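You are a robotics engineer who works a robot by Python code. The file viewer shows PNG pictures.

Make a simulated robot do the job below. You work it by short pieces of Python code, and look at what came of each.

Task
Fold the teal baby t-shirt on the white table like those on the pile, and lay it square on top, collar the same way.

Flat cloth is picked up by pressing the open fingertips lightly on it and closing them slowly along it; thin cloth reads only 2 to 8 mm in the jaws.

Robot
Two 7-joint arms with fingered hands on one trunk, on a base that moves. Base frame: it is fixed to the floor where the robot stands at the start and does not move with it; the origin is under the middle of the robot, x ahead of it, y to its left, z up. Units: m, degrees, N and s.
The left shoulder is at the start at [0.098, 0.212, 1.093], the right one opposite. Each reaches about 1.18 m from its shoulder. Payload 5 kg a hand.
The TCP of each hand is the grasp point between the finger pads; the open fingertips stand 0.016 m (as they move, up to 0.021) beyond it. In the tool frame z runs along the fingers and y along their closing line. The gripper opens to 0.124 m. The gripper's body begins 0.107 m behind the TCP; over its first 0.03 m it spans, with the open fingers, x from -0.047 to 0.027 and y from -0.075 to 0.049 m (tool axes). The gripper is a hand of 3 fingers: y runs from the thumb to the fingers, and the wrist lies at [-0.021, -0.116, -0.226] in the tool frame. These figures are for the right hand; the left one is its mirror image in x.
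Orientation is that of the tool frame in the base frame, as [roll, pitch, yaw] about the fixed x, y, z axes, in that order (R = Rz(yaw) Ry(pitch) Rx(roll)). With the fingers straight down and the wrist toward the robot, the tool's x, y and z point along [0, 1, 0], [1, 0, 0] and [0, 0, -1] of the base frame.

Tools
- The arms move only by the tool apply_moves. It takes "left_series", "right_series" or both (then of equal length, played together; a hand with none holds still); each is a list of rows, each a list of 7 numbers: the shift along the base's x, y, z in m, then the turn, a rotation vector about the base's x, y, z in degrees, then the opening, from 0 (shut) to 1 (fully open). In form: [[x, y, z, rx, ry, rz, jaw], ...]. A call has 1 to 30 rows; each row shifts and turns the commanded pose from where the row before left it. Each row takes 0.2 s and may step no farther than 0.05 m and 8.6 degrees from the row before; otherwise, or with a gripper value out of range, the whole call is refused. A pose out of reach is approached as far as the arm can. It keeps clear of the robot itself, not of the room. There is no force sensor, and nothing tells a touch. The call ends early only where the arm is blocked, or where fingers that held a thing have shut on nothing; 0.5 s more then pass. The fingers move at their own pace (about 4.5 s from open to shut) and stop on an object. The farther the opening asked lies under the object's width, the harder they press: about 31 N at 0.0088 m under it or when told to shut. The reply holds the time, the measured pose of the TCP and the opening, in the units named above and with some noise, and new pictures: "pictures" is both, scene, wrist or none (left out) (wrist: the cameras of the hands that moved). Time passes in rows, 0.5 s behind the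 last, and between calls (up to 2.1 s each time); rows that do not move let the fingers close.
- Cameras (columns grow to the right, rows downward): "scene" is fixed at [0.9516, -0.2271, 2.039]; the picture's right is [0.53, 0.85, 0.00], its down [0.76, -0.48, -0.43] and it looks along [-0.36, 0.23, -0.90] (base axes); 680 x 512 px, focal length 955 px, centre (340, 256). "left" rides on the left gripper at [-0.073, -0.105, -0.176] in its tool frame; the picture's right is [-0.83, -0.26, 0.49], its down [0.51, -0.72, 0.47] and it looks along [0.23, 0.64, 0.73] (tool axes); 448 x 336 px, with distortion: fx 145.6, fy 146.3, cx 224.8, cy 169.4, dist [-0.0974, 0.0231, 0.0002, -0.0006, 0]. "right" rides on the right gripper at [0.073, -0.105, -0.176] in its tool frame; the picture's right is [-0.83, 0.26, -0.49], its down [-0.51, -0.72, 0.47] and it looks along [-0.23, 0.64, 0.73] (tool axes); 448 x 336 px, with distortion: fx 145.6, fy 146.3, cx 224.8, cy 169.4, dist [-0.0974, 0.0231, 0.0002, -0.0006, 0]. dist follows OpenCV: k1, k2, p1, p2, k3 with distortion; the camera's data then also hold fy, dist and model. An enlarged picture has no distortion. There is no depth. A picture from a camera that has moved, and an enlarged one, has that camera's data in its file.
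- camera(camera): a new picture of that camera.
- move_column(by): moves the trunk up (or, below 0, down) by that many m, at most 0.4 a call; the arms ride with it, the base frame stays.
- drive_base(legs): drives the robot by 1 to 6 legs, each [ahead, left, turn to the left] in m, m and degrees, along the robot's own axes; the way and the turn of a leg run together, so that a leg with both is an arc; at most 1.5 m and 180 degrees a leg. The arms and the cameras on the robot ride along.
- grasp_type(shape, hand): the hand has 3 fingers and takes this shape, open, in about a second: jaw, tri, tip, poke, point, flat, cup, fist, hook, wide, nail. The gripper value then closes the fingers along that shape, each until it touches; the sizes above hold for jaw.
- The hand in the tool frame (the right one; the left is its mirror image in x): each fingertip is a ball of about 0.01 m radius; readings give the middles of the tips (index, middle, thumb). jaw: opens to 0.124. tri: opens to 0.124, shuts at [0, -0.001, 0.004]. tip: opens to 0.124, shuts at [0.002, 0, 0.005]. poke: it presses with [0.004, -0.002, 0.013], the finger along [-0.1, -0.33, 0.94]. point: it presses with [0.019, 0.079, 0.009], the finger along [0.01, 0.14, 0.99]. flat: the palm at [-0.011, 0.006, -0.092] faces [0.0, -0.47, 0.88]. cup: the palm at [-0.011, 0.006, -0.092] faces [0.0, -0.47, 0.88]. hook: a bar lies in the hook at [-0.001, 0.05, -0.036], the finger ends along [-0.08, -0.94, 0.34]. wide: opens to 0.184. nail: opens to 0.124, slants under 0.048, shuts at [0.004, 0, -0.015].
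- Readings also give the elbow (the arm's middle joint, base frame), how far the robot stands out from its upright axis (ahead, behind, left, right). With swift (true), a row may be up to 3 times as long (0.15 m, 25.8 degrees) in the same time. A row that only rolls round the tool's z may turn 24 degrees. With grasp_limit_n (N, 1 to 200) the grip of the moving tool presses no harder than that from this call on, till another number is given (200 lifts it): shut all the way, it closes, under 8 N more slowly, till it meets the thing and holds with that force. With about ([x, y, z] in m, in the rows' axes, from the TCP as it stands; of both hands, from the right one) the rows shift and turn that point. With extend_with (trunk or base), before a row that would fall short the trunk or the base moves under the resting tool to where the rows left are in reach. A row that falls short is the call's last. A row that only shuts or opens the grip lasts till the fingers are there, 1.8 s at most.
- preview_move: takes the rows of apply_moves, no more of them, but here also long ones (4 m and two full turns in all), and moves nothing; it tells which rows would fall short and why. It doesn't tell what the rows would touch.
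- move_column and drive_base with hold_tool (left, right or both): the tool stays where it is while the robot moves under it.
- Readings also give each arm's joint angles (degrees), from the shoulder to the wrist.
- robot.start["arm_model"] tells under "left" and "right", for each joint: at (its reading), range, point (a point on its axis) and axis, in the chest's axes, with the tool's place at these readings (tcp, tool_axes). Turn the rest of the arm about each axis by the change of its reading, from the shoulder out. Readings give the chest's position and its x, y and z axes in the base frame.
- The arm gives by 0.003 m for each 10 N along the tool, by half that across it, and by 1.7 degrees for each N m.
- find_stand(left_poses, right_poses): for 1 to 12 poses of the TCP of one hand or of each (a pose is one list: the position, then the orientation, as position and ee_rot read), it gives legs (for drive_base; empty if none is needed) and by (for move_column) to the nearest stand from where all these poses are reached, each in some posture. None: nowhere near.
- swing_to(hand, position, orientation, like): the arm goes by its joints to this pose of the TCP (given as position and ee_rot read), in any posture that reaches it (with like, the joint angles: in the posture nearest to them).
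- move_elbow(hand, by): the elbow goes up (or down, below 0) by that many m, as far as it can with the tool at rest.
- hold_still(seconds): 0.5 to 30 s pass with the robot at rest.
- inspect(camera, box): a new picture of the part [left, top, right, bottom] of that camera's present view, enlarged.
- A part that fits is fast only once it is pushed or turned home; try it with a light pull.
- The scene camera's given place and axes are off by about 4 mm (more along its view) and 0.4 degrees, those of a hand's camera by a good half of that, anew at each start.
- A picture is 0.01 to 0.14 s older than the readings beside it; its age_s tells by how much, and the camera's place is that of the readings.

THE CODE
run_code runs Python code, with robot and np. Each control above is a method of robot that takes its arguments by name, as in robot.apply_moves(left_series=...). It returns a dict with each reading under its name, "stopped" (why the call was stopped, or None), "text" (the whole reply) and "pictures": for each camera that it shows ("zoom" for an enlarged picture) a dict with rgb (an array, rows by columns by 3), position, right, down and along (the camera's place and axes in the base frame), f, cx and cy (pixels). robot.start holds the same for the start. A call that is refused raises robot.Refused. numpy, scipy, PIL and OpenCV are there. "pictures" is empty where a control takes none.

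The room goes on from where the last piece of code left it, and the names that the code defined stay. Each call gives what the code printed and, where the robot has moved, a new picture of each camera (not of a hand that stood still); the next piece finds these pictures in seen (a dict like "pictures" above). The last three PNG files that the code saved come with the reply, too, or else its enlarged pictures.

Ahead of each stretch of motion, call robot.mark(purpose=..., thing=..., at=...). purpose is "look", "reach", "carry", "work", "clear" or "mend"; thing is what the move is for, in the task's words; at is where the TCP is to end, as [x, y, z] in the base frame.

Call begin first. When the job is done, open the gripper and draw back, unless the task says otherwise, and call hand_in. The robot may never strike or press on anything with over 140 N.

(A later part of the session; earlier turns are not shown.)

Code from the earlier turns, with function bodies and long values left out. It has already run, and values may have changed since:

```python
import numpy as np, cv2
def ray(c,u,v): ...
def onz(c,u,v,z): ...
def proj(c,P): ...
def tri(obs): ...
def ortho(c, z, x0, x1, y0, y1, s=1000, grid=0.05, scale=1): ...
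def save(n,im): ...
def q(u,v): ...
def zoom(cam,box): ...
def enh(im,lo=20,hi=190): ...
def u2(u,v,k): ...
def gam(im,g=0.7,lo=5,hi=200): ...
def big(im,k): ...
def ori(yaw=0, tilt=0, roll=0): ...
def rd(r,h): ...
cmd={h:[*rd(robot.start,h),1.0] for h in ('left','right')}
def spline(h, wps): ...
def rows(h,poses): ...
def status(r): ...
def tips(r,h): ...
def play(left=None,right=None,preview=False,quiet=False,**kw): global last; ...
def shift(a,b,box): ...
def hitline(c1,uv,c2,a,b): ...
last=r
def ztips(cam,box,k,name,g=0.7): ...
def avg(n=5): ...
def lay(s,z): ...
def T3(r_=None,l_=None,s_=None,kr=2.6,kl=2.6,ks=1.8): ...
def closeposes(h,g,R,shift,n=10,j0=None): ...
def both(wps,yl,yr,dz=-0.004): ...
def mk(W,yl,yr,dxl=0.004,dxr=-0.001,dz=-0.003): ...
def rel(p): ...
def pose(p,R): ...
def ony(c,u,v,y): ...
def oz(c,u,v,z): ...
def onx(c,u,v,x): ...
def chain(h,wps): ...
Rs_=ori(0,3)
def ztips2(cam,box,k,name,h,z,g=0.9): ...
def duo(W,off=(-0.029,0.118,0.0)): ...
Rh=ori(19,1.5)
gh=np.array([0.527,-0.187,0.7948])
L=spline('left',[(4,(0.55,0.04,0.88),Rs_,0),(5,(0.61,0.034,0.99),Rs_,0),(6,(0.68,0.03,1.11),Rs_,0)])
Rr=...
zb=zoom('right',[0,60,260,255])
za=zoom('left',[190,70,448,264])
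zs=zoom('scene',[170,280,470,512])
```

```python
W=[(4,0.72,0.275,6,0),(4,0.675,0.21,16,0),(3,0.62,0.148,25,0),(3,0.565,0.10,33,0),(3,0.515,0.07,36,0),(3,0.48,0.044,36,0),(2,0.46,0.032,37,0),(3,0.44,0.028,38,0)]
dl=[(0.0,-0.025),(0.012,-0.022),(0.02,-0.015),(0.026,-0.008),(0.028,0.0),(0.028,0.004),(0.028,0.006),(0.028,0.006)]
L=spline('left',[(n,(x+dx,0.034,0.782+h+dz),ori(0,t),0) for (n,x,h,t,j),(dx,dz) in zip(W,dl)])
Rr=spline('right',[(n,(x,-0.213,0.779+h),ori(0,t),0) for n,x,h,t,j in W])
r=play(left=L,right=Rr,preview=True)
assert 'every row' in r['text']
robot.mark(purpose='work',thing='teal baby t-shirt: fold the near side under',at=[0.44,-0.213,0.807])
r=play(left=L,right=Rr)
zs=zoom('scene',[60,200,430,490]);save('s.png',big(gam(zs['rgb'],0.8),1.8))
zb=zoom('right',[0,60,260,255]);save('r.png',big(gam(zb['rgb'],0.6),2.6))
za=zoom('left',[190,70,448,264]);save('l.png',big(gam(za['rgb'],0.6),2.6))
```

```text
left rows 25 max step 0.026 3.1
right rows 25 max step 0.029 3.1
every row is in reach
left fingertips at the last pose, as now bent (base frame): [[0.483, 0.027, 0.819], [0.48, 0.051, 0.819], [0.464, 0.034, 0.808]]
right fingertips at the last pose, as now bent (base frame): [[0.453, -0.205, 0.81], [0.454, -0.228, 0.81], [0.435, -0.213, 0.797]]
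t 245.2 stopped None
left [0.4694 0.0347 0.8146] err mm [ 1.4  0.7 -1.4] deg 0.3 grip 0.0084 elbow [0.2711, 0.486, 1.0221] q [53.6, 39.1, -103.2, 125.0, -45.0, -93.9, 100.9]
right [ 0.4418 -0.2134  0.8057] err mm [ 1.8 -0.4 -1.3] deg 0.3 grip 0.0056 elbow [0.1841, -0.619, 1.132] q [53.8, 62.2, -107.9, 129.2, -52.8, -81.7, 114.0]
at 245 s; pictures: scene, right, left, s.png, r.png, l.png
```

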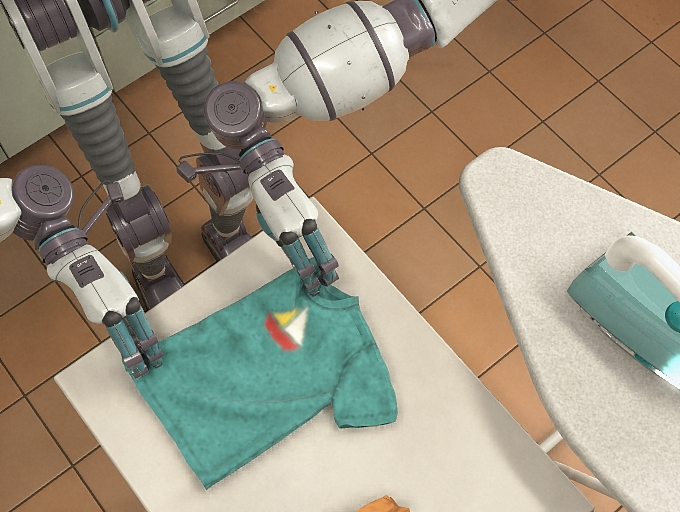

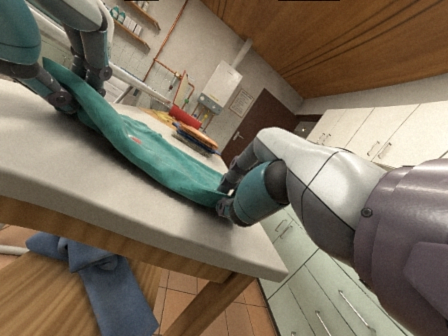

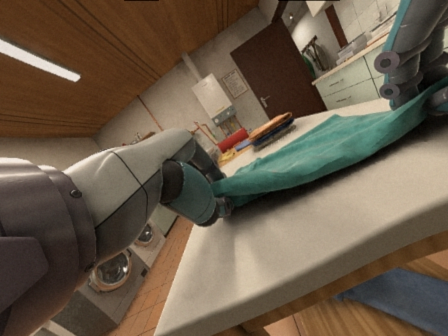

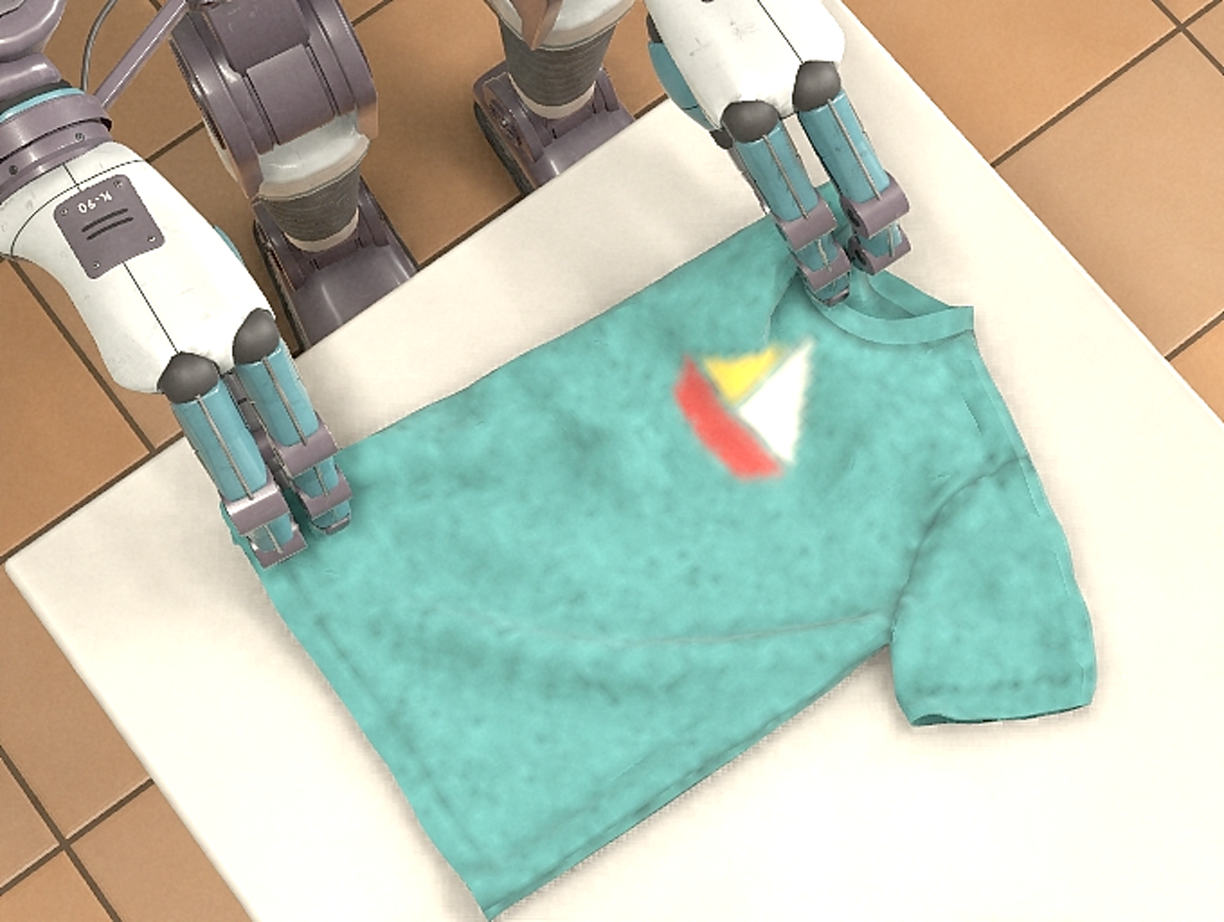

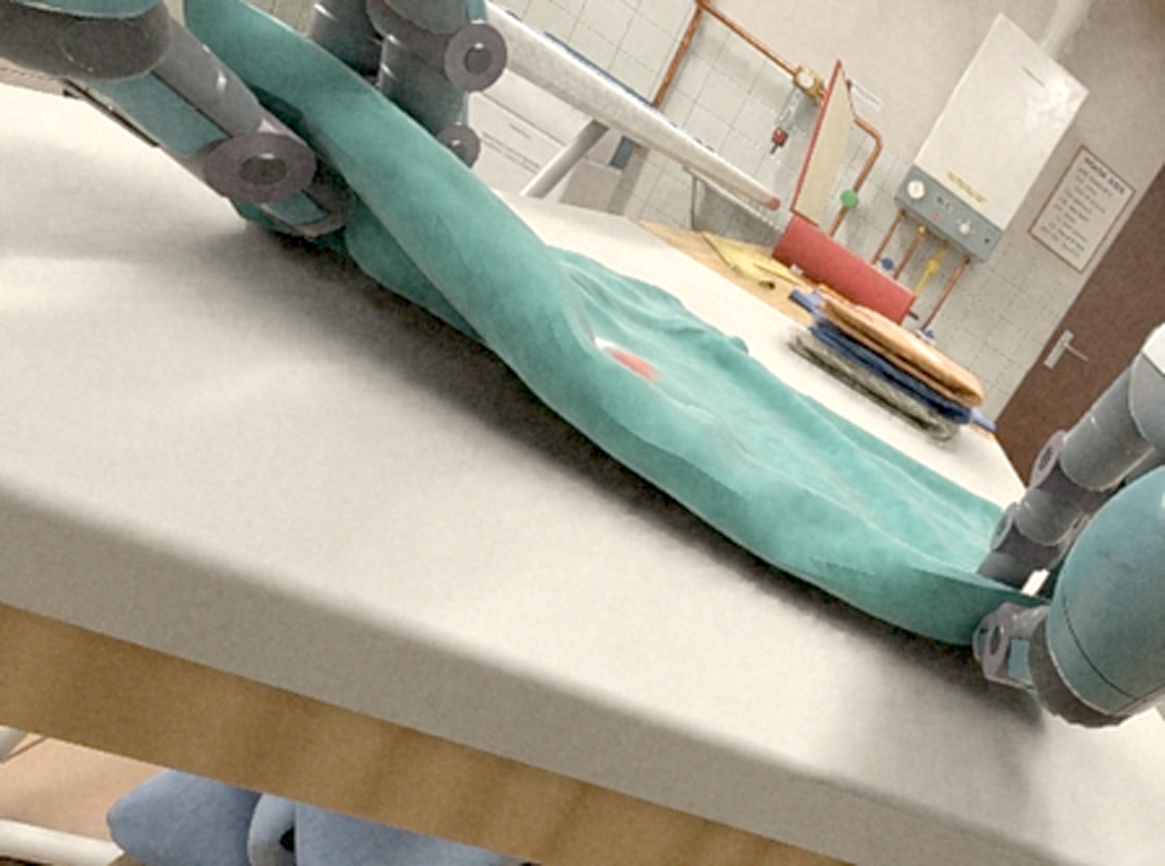

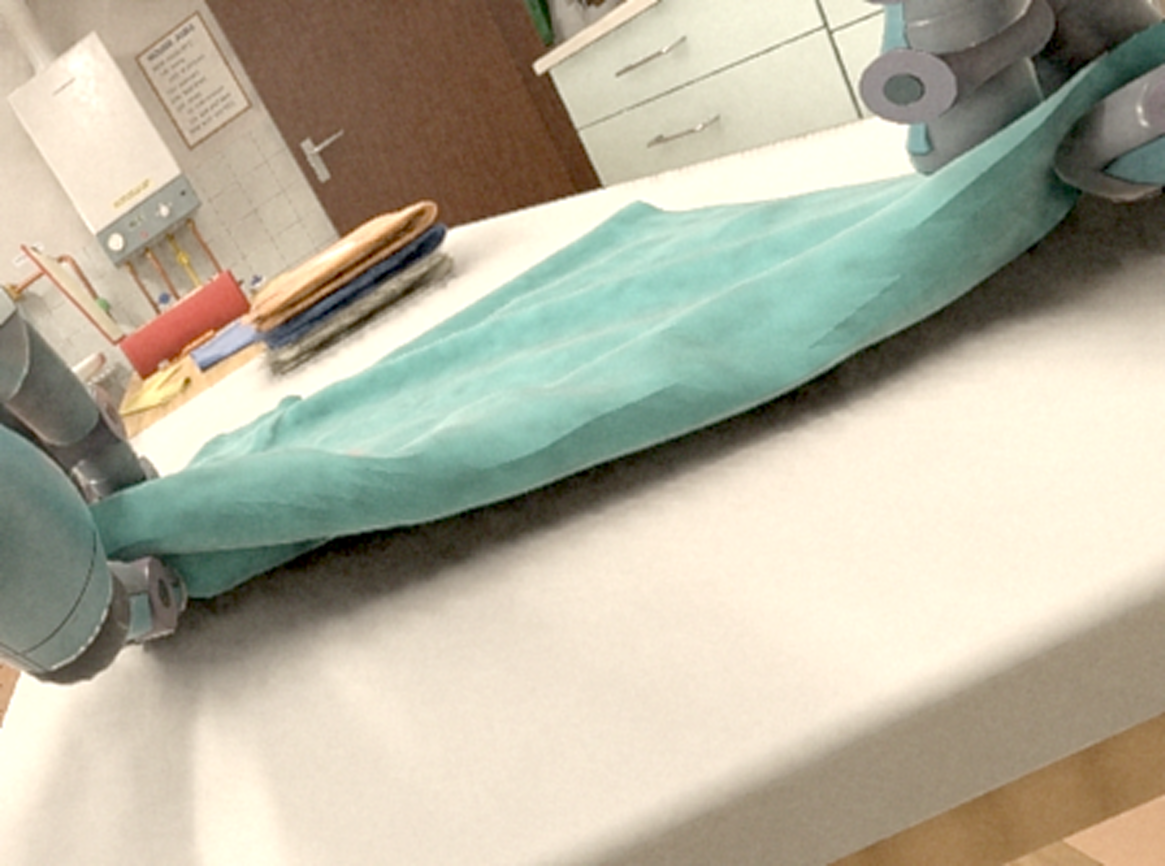

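```python
p=cmd['left'][0].copy();Rt=cmd['left'][1]
robot.mark(purpose='clear',thing='teal baby t-shirt: let go of the near shoulder',at=[0.42,0.034,0.88])
L=spline('left',[(4,p+[-0.005,0,0.003],Rt,0.2),(3,p+[-0.03,0,0.006],Rt,0.27),(3,p+[-0.058,0,0.018],Rt,0.32),(4,p+[-0.05,0,0.07],ori(0,24),0.34)])
r=play(left=L)
zs=zoom('scene',[60,200,430,490]);save('s.png',big(gam(zs['rgb'],0.9),1.8))
zb=zoom('right',[0,60,180,195]);save('r.png',big(gam(zb['rgb'],0.7),2.6))
za=zoom('left',[190,100,448,294]);save('l.png',big(gam(za['rgb'],0.8),2.6))
```

```text
t 248.6 stopped None
left [0.4196 0.0344 0.8855] err mm [ 1.6  0.4 -0.5] deg 0.2 grip 0.0416 elbow [0.2791, 0.4961, 1.037] q [55.3, 40.6, -97.4, 140.4, -26.9, -100.9, 90.7]
right [ 0.4419 -0.2134  0.8054] err mm [ 1.9 -0.4 -1.6] deg 0.4 grip 0.0056 elbow [0.1841, -0.619, 1.132] q [53.7, 62.2, -107.9, 129.2, -52.8, -81.7, 114.0]
at 249 s; pictures: scene, left, s.png, r.png, l.png
```

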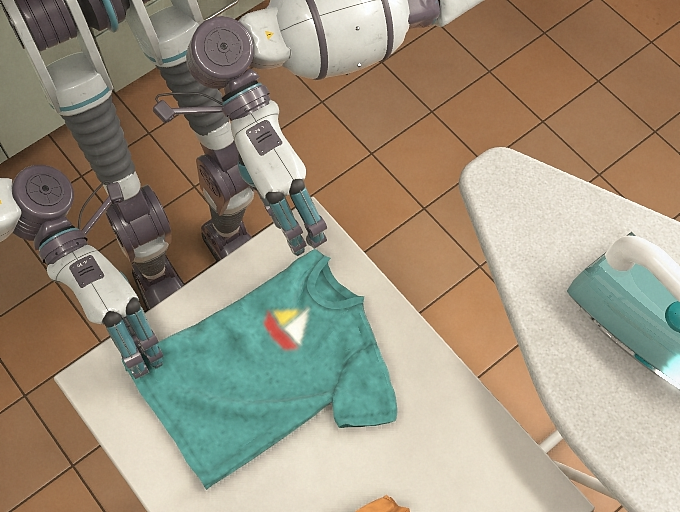

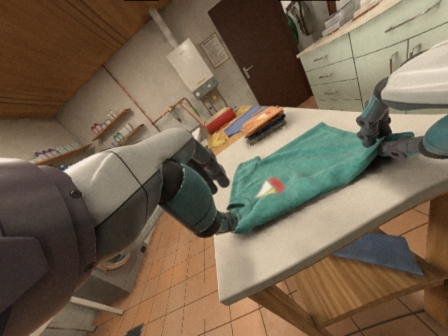

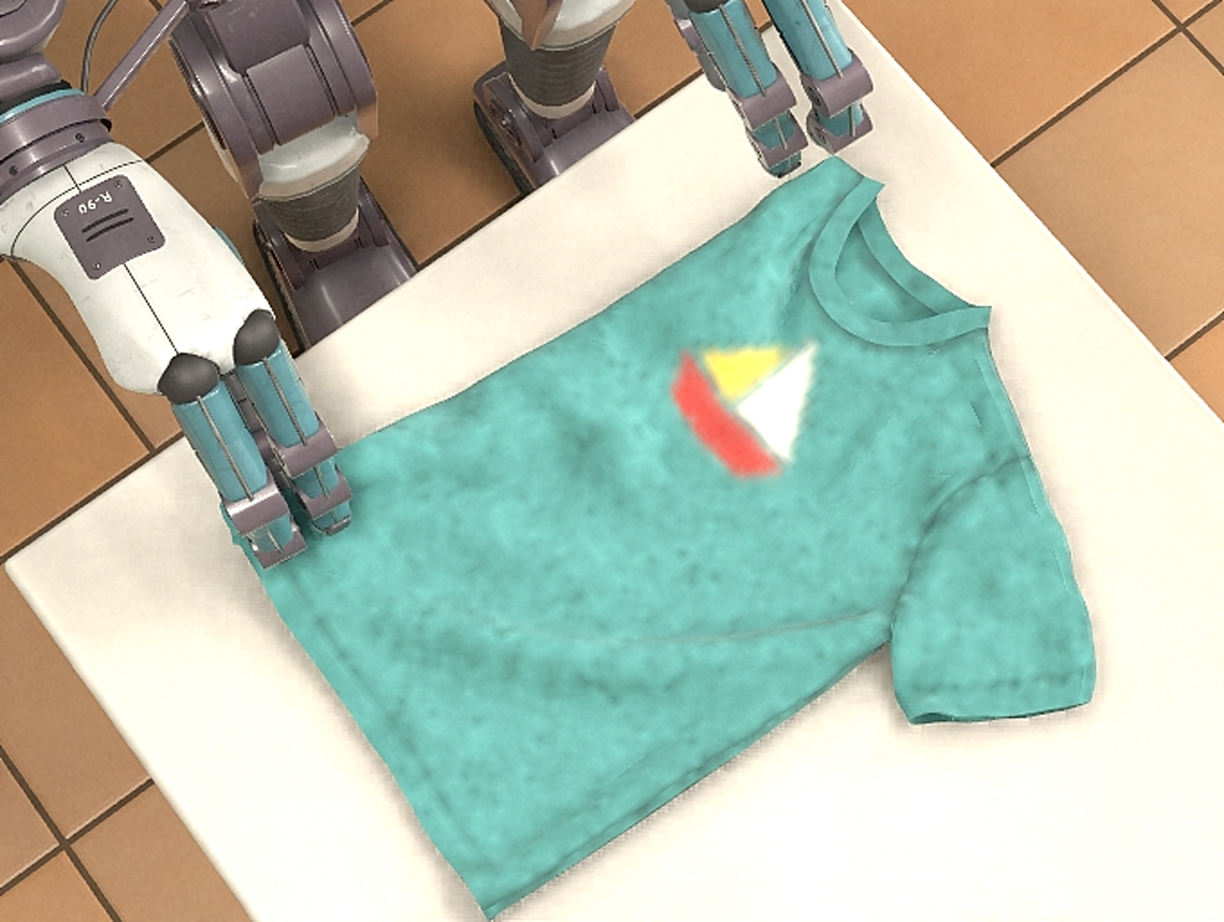

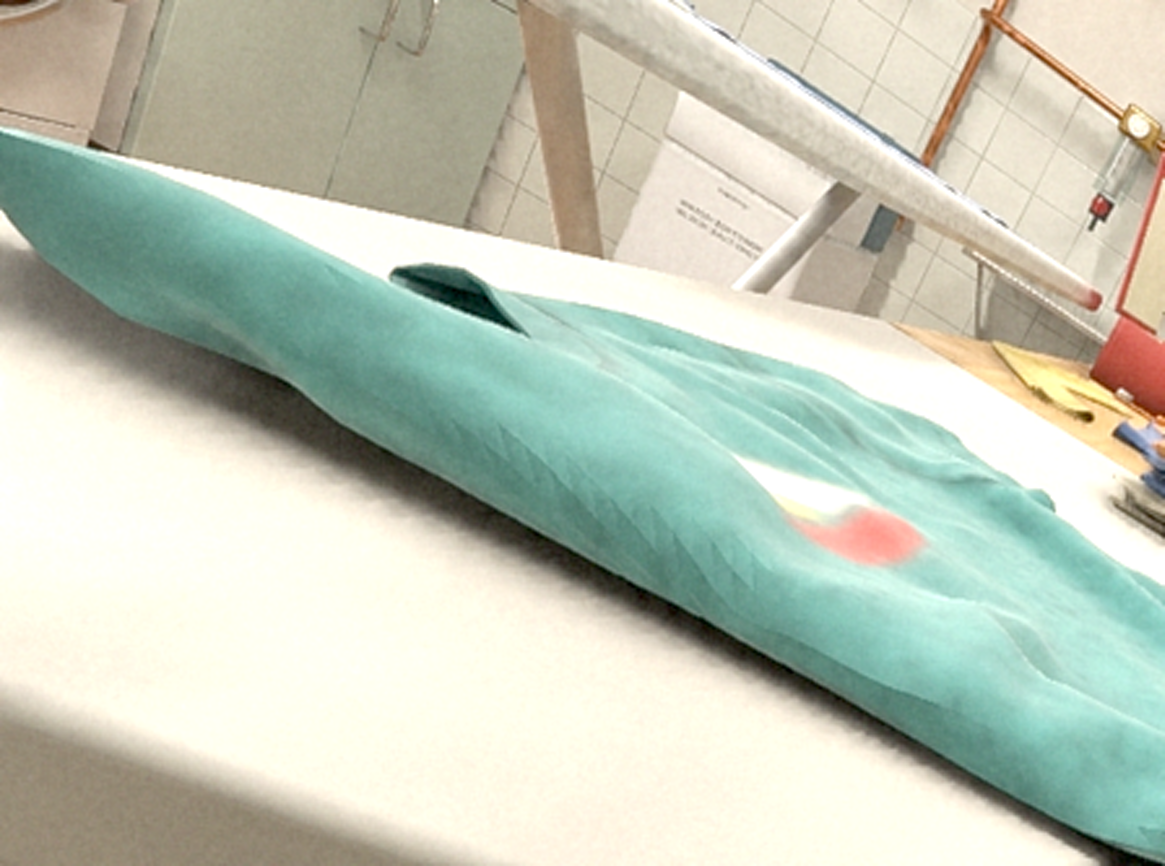

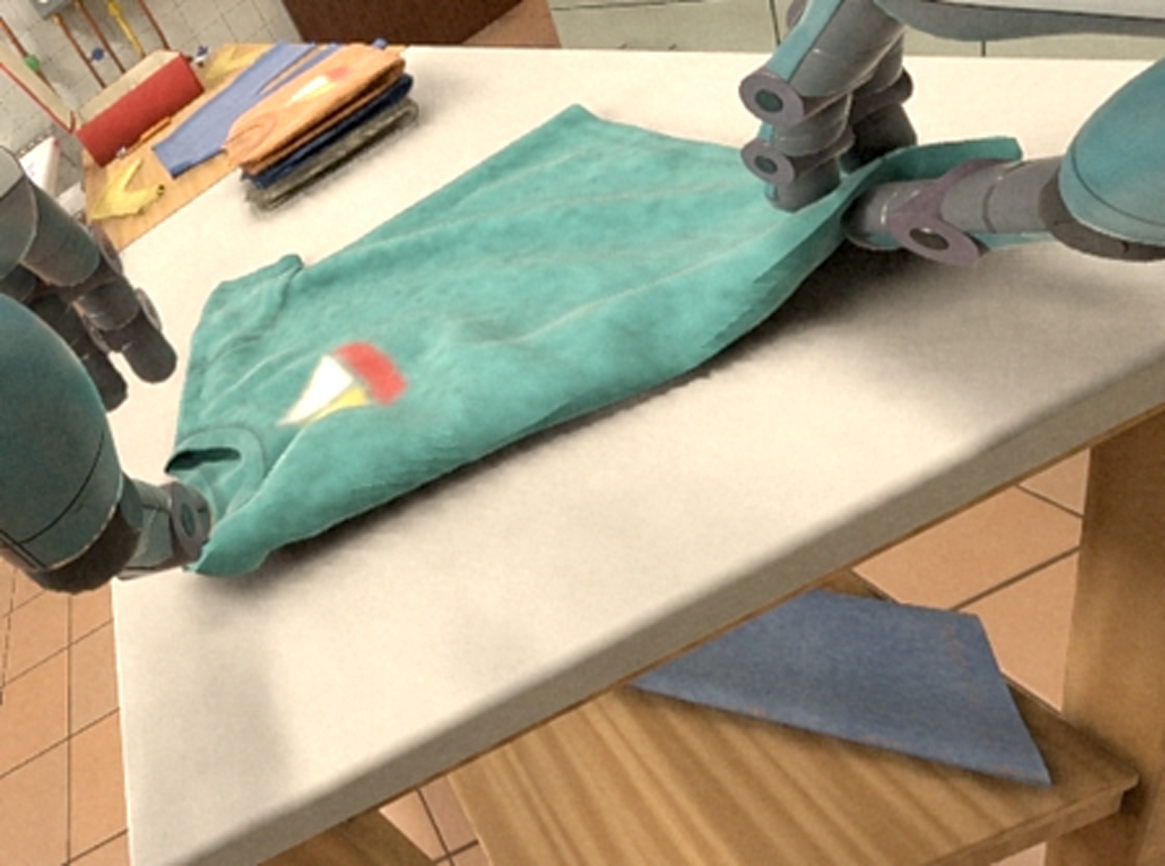

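```python
A=(0.40,0.72,-0.28,0.11)
save('o_s.png',ortho(zs,0.793,*A,2800,grid=0.02))
print('hull near',T3((790,515),(385,405),(685,350)),T3(None,(385,405),(685,350)))
print('hull far',T3(None,(335,350),(783,470)))
print('mast',T3(None,(280,424),(818,342)))
print('collar far tip',T3((390,275),(166,465),(990,308)))
print('sh corner',T3((0,130),(195,572),(833,156)),T3(None,(195,572),(833,156)))
for uv in [(100,150),(300,250),(530,337),(700,430)]: print('roll top',[onx(zb,*u2(*uv,2.6),x) for x in (0.435,0.45)])
```

```text
hull near (array([ 0.468 , -0.04  ,  0.7982]), [0.0029, 0.0031, 0.0012]) (array([ 0.4682, -0.0401,  0.8021]), [0.0005, 0.0005])
hull far (array([ 0.5359, -0.032 ,  0.7925]), [0.0002, 0.0002])
mast (array([0.4949, 0.011 , 0.7984]), [0.0004, 0.0004])
collar far tip (array([0.5185, 0.0875, 0.7845]), [0.0048, 0.0052, 0.0015])
sh corner (array([0.4251, 0.0636, 0.8051]), [0.0026, 0.0024, 0.0015]) (array([0.4244, 0.0636, 0.808 ]), [0.0009, 0.0009])
roll top [array([0.435, 0.06 , 0.805]), array([0.45 , 0.076, 0.798])]
roll top [array([0.435, 0.031, 0.806]), array([0.45 , 0.045, 0.8  ])]
roll top [array([ 0.435, -0.005,  0.813]), array([0.45 , 0.006, 0.808])]
roll top [array([ 0.435, -0.035,  0.814]), array([ 0.45 , -0.027,  0.809])]
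at 249 s; pictures: o_s.png
```

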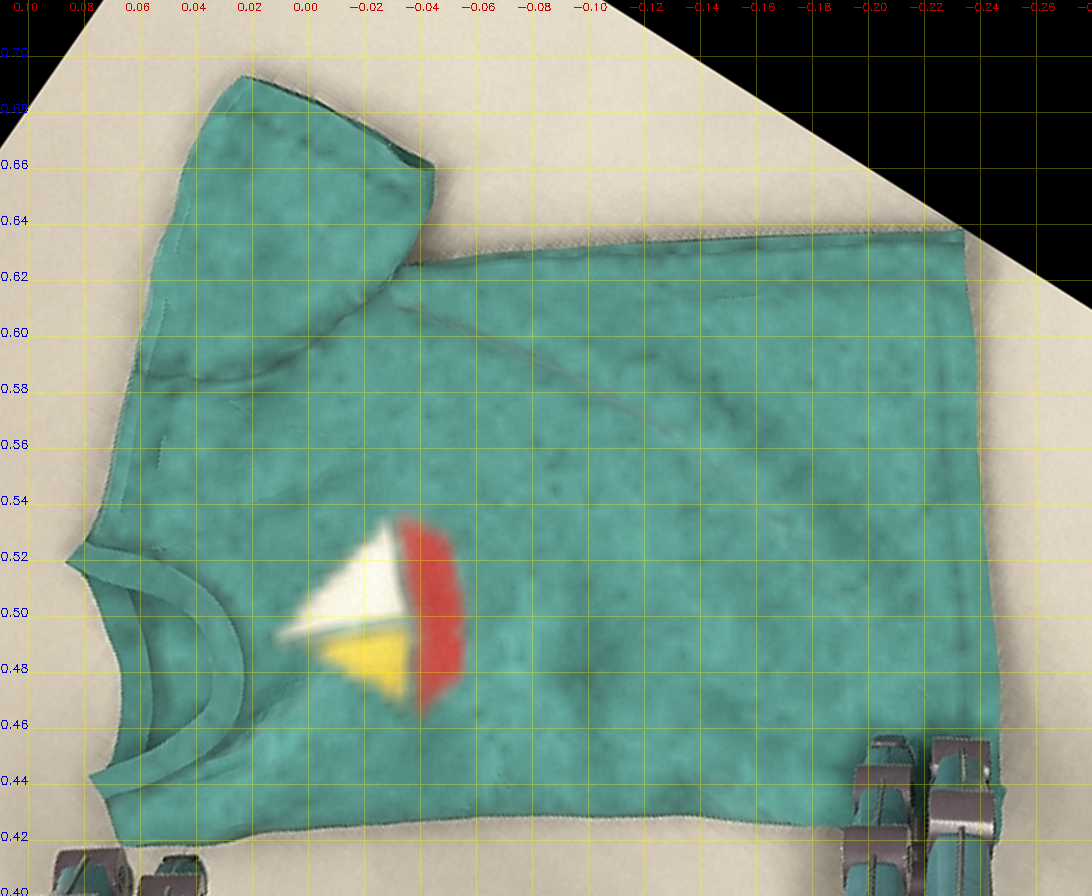

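```python
p=cmd['right'][0].copy();Rt=cmd['right'][1]
robot.mark(purpose='clear',thing='teal baby t-shirt: let go of the near hem',at=(p+[-0.03,0,0.035]).tolist())
Rr=spline('right',[(5,p+[-0.003,0,0.006],Rt,0.2),(2,p+[-0.015,0,0.013],Rt,0.26),(2,p+[-0.03,0,0.035],ori(0,35),0.32)])
r=play(right=Rr,quiet=True)
R4=ori(3,2)
gl=np.array([0.564,0.040,0.798]);gr=np.array([0.574,-0.212,0.7942])
robot.mark(purpose='reach',thing='teal baby t-shirt: far fold line at shoulder and hem',at=gr.tolist())
Rr=spline('right',[(3,(0.445,-0.213,0.875),ori(1,22),0.34),(5,gr+[-0.02,0,0.05],ori(3,5),0.34),(3,gr+[0,0,0.008],R4,0.34),(2,gr,R4,0.34)])
L=spline('left',[(3,(0.455,0.036,0.885),ori(1,18),0.34),(5,gl+[-0.02,0,0.05],ori(3,5),0.34),(3,gl+[0,0,0.008],R4,0.34),(2,gl,R4,0.34)])
r=play(left=L,right=Rr)
print(tips(last,'left'),tips(last,'right'))
zb=ztips('right',[0,60,290,278],2.6,'r.png',0.8)
za=ztips('left',[170,60,448,268],2.6,'l.png',0.8)
```

```text
t 254.1 stopped None
left [0.5657 0.0402 0.7996] err mm [1.7 0.2 1.6] deg 0.1 grip 0.0428 elbow [0.325, 0.4799, 1.0652] q [61.8, 38.3, -83.2, 117.7, 11.1, -82.3, 85.0]
right [ 0.5748 -0.212   0.7953] err mm [0.8 0.  1.1] deg 0.3 grip 0.0434 elbow [0.2762, -0.603, 1.1969] q [76.4, 58.8, -99.9, 119.3, 15.7, -58.1, 84.9]
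[[0.5968 0.033  0.7952]
 [0.5957 0.0573 0.7956]
 [0.5353 0.0384 0.796 ]] [[ 0.6048 -0.2013  0.7918]
 [ 0.6067 -0.2267  0.791 ]
 [ 0.5445 -0.2145  0.7914]]
at 254 s; pictures: scene, right, left, r.png, l.png
```

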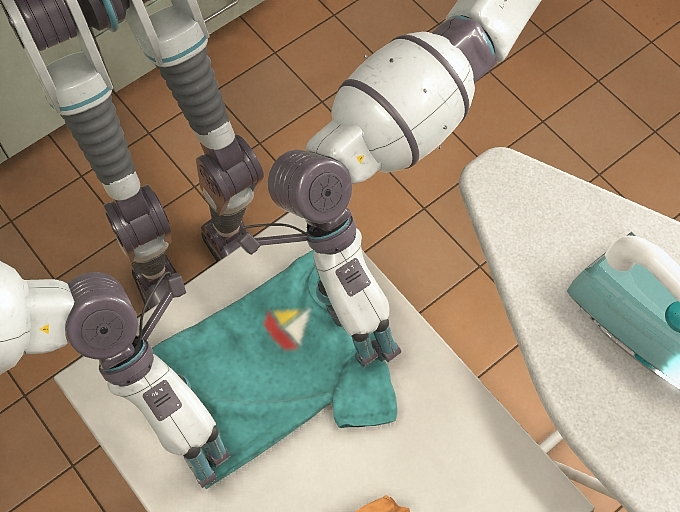

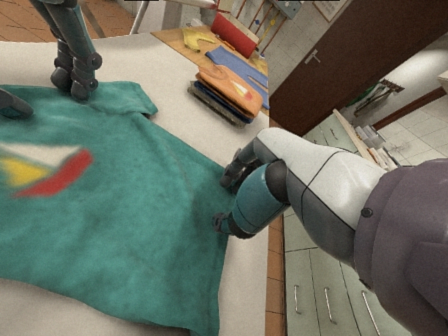

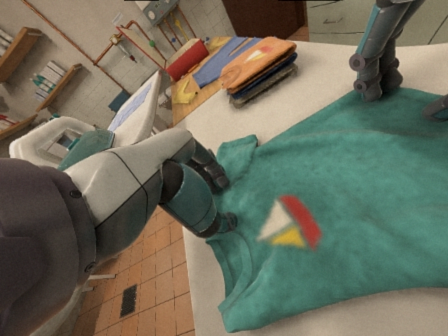

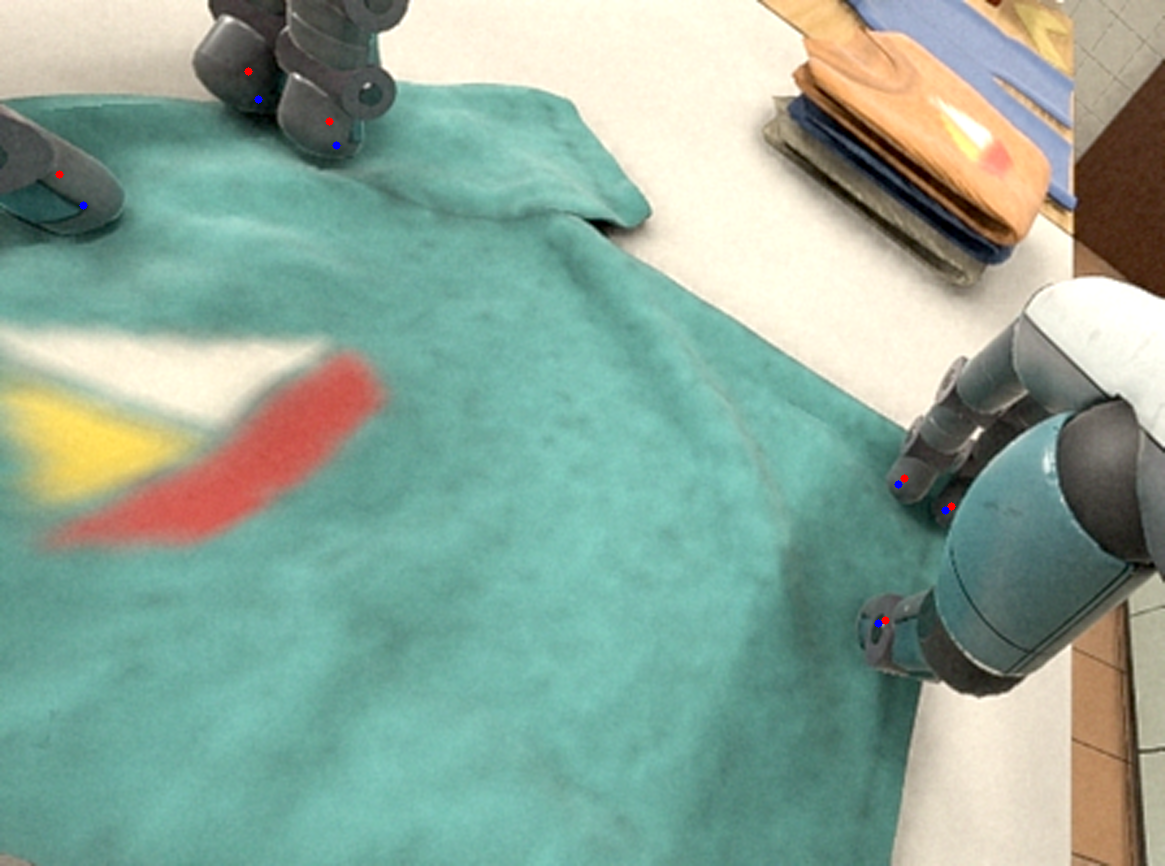

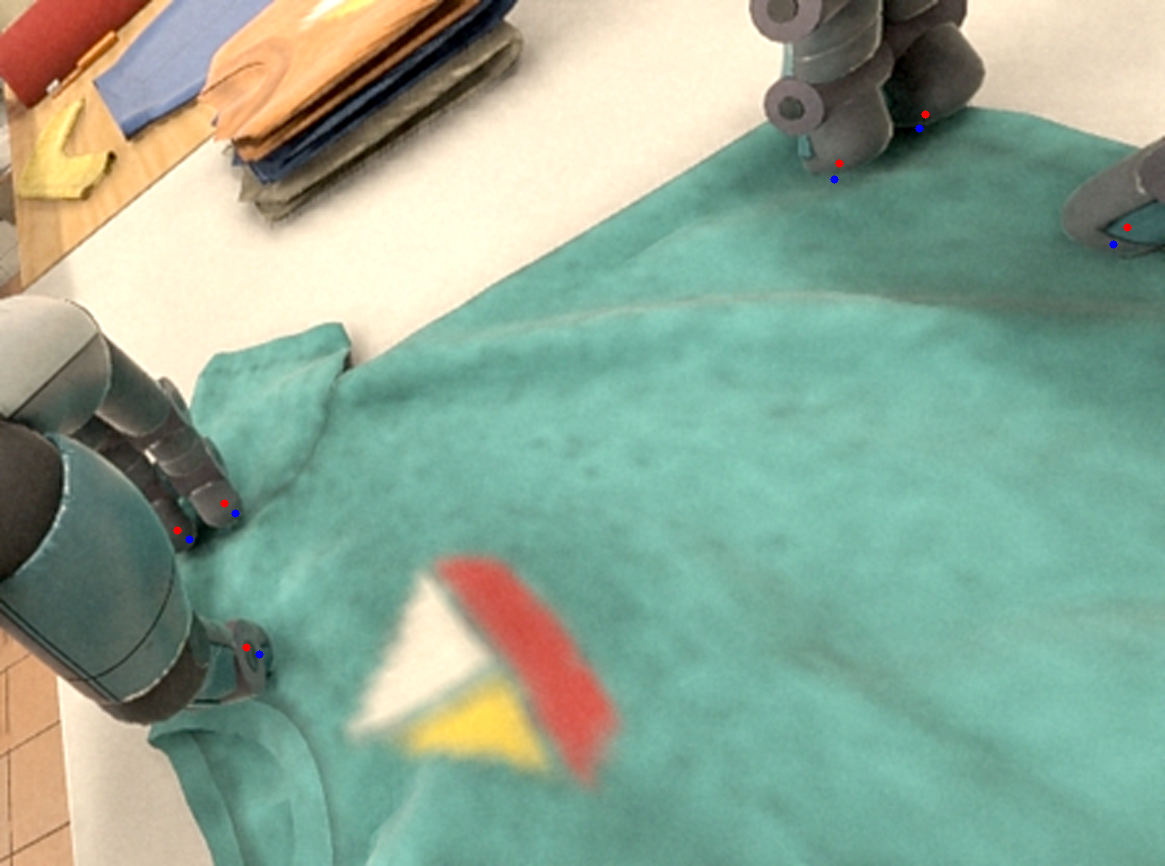

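```python
robot.mark(purpose='work',thing='teal baby t-shirt: fold the far side under',at=[0.565,-0.214,0.809])
r=play(left=closeposes('left',gl,R4,-0.017),right=closeposes('right',gr-[0,0,0.0003],R4,-0.017),grasp_limit_n=10)
assert last['left_grip_width']>0.004 and last['right_grip_width']>0.004
def mk2(W,yl,yr,dxl,dxr,dz=-0.002,yaw=2):
    return spline('left',[(n,(x+dxl,yl,0.782+h),ori(yaw,t),j) for n,x,h,t,j in W]),spline('right',[(n,(x+dxr,yr,0.782+h+dz),ori(yaw,t),j) for n,x,h,t,j in W])
W2a=[(4,0.525,0.06,-2,0),(4,0.475,0.11,-16,0),(5,0.41,0.133,-33,0)]
L,Rr=mk2(W2a,0.041,-0.215,0.002,0.008)
r=play(left=L,right=Rr)
zs=zoom('scene',[100,200,430,450]);save('s.png',big(gam(zs['rgb'],0.9),1.8))
zb=zoom('right',[0,60,290,278]);save('r.png',big(gam(zb['rgb'],0.8),2.6))
za=zoom('left',[170,60,448,268]);save('l.png',big(gam(za['rgb'],0.8),2.6))
```

```text
t 257.3 stopped None
left [0.5487 0.0399 0.7979] err mm [ 1.7  0.8 -0.1] deg 0.3 grip 0.012 elbow [0.318, 0.483, 1.06] q [60.6, 38.7, -83.5, 119.6, 9.5, -83.5, 85.8]
right [ 0.5586 -0.2128  0.7931] err mm [ 1.6  0.1 -0.8] deg 0.1 grip 0.0126 elbow [0.266, -0.6082, 1.194] q [75.0, 59.9, -99.8, 121.2, 13.5, -58.9, 86.0]
t 260.6 stopped None
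left [0.4135 0.0421 0.914 ] err mm [ 1.5  1.1 -1. ] deg 0.1 grip 0.0076 elbow [0.3439, 0.4911, 1.0969] q [66.1, 39.7, -71.8, 129.3, 56.8, -100.9, 82.9]
right [ 0.4195 -0.2151  0.9118] err mm [ 1.5 -0.1 -1.2] deg 0.2 grip 0.0048 elbow [0.2659, -0.627, 1.2661] q [89.7, 64.3, -97.7, 131.5, 65.8, -76.7, 68.7]
at 261 s; pictures: scene, right, left, s.png, r.png, l.png
```

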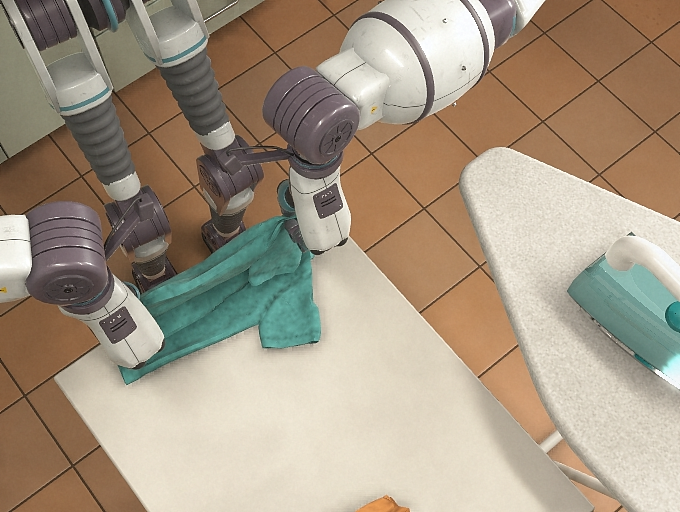

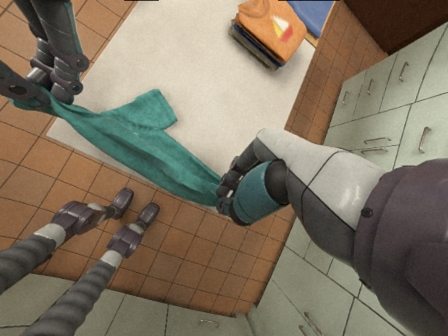

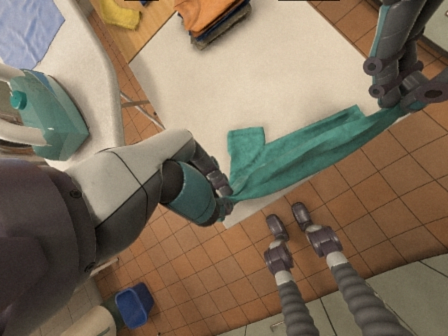

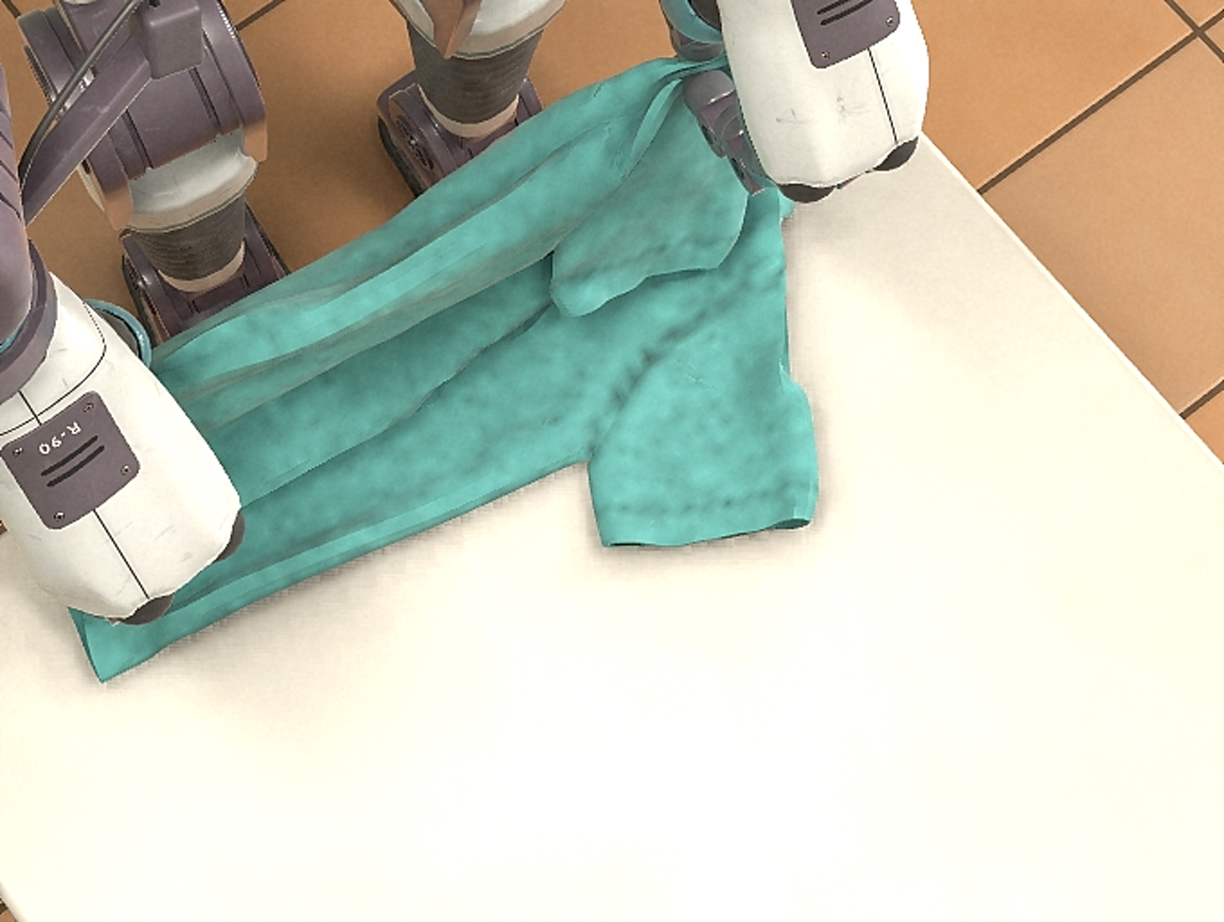

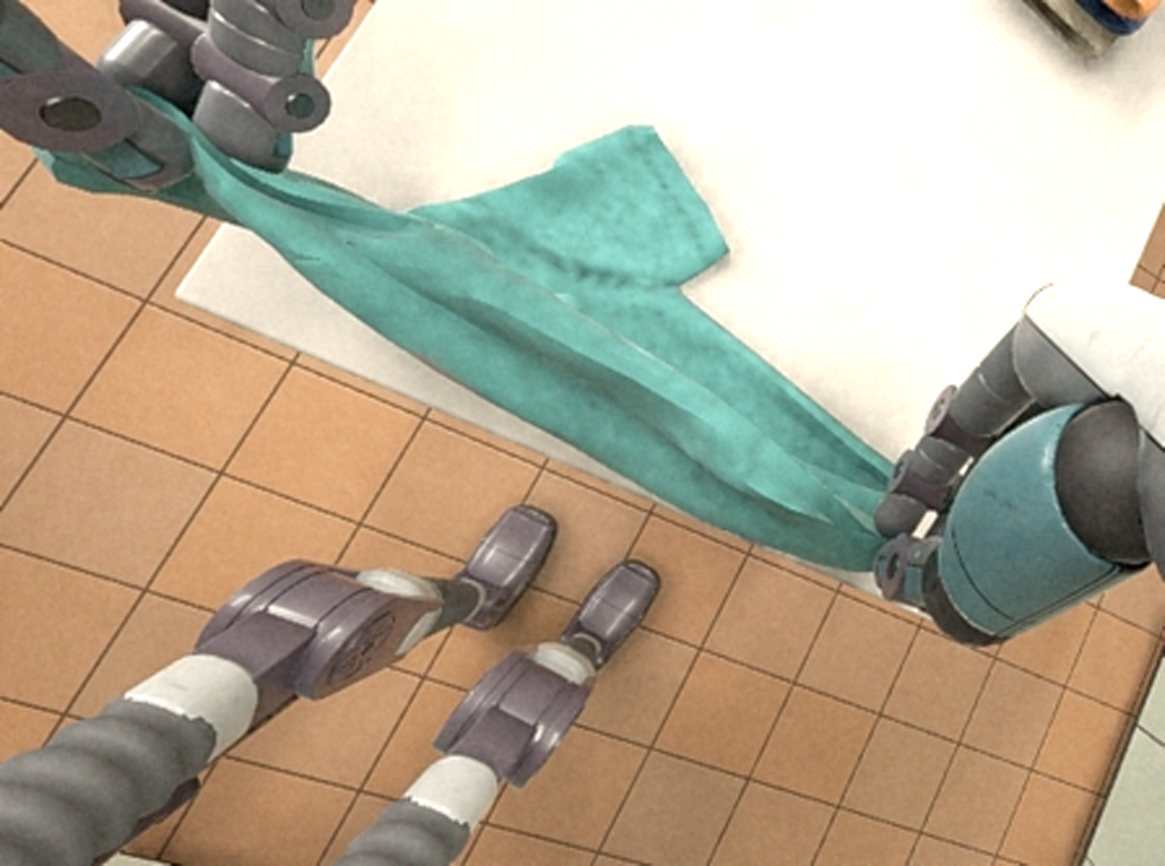

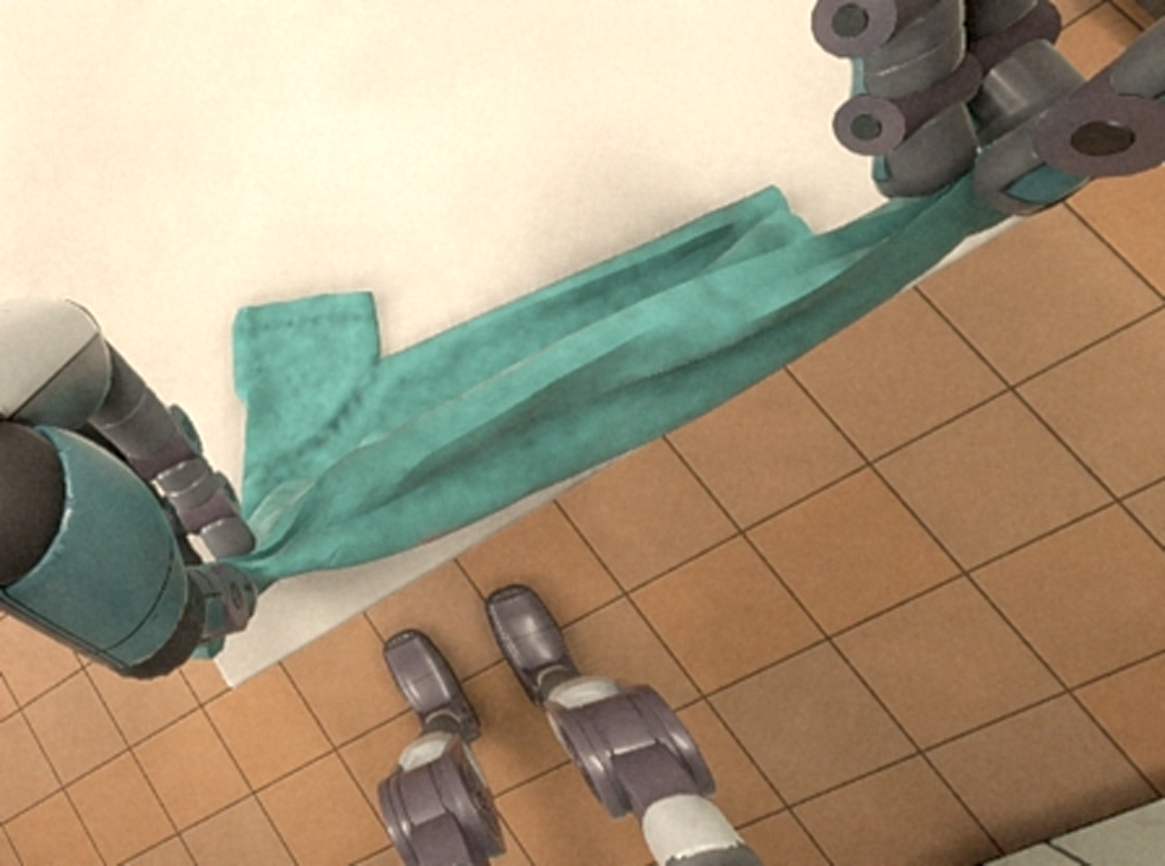

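```python
print('near cuff top',T3((652,127),(238,310),(810,524)))
print('near cuff low',T3((728,250),(371,292),(604,546)))
print('near armpit',T3((682,288),(381,358),(588,460)))
print('near hem corner',T3(None,(775,187),(104,682)),onz(zs,*u2(104,682,1.8),0.787).round(3))
print('far cuff low',T3((563,297),(370,438),(565,312)))
print('far cuff top',T3(None,(290,483),(725,262)),[onz(zs,*u2(725,262,1.8),z).round(3) for z in (0.79,0.80,0.81)])
```

```text
near cuff top (array([ 0.5423, -0.0016,  0.7884]), [0.0013, 0.0024, 0.0017])
near cuff low (array([ 0.5088, -0.072 ,  0.7895]), [0.0015, 0.002, 0.0017])
near armpit (array([ 0.4745, -0.0602,  0.784 ]), [0.0017, 0.0021, 0.0012])
near hem corner (array([ 0.4532, -0.2568,  0.7832]), [0.0001, 0.0001]) [ 0.455 -0.257  0.787]
far cuff low (array([ 0.4343, -0.0361,  0.829 ]), [0.0028, 0.0054, 0.0077])
far cuff top (array([0.436 , 0.0221, 0.7984]), [0.0017, 0.0017]) [array([0.432, 0.026, 0.79 ]), array([0.437, 0.024, 0.8  ]), array([0.441, 0.021, 0.81 ])]
at 261 s; pictures: none, as the robot has not moved
```

```python
W2b=[(3,0.43,0.118,-35,0),(3,0.465,0.10,-35,0),(3,0.50,0.073,-35,0),(3,0.53,0.042,-35,0),(5,0.568,0.03,-36,0)]
L,Rr=mk2(W2b,0.041,-0.215,0.003,0.003,dz=-0.003)
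r=play(left=L,right=Rr)
zs=zoom('scene',[60,200,430,490]);save('s.png',big(gam(zs['rgb'],0.9),1.8))
zb=zoom('right',[0,60,340,316]);za=zoom('left',[110,60,448,316])
A=(0.40,0.62,-0.28,0.12)
save('o_s.png',np.vstack([ortho(zs,0.797,*A,2500,grid=0.02),ortho(zb,0.797,*A,2500,grid=0.02),ortho(za,0.797,*A,2500,grid=0.02)]))
```

```text
t 265.1 stopped None
left [0.5729 0.0416 0.811 ] err mm [ 1.9  0.6 -1. ] deg 0.4 grip 0.0076 elbow [0.3731, 0.439, 1.0811] q [67.1, 32.4, -72.4, 99.1, 56.4, -89.3, 63.5]
right [ 0.5722 -0.2156  0.8072] err mm [ 1.2 -0.6 -1.8] deg 0.1 grip 0.0048 elbow [0.3499, -0.555, 1.2188] q [86.0, 49.9, -98.1, 101.2, 71.2, -69.6, 53.7]
at 265 s; pictures: scene, right, left, s.png, o_s.png
```

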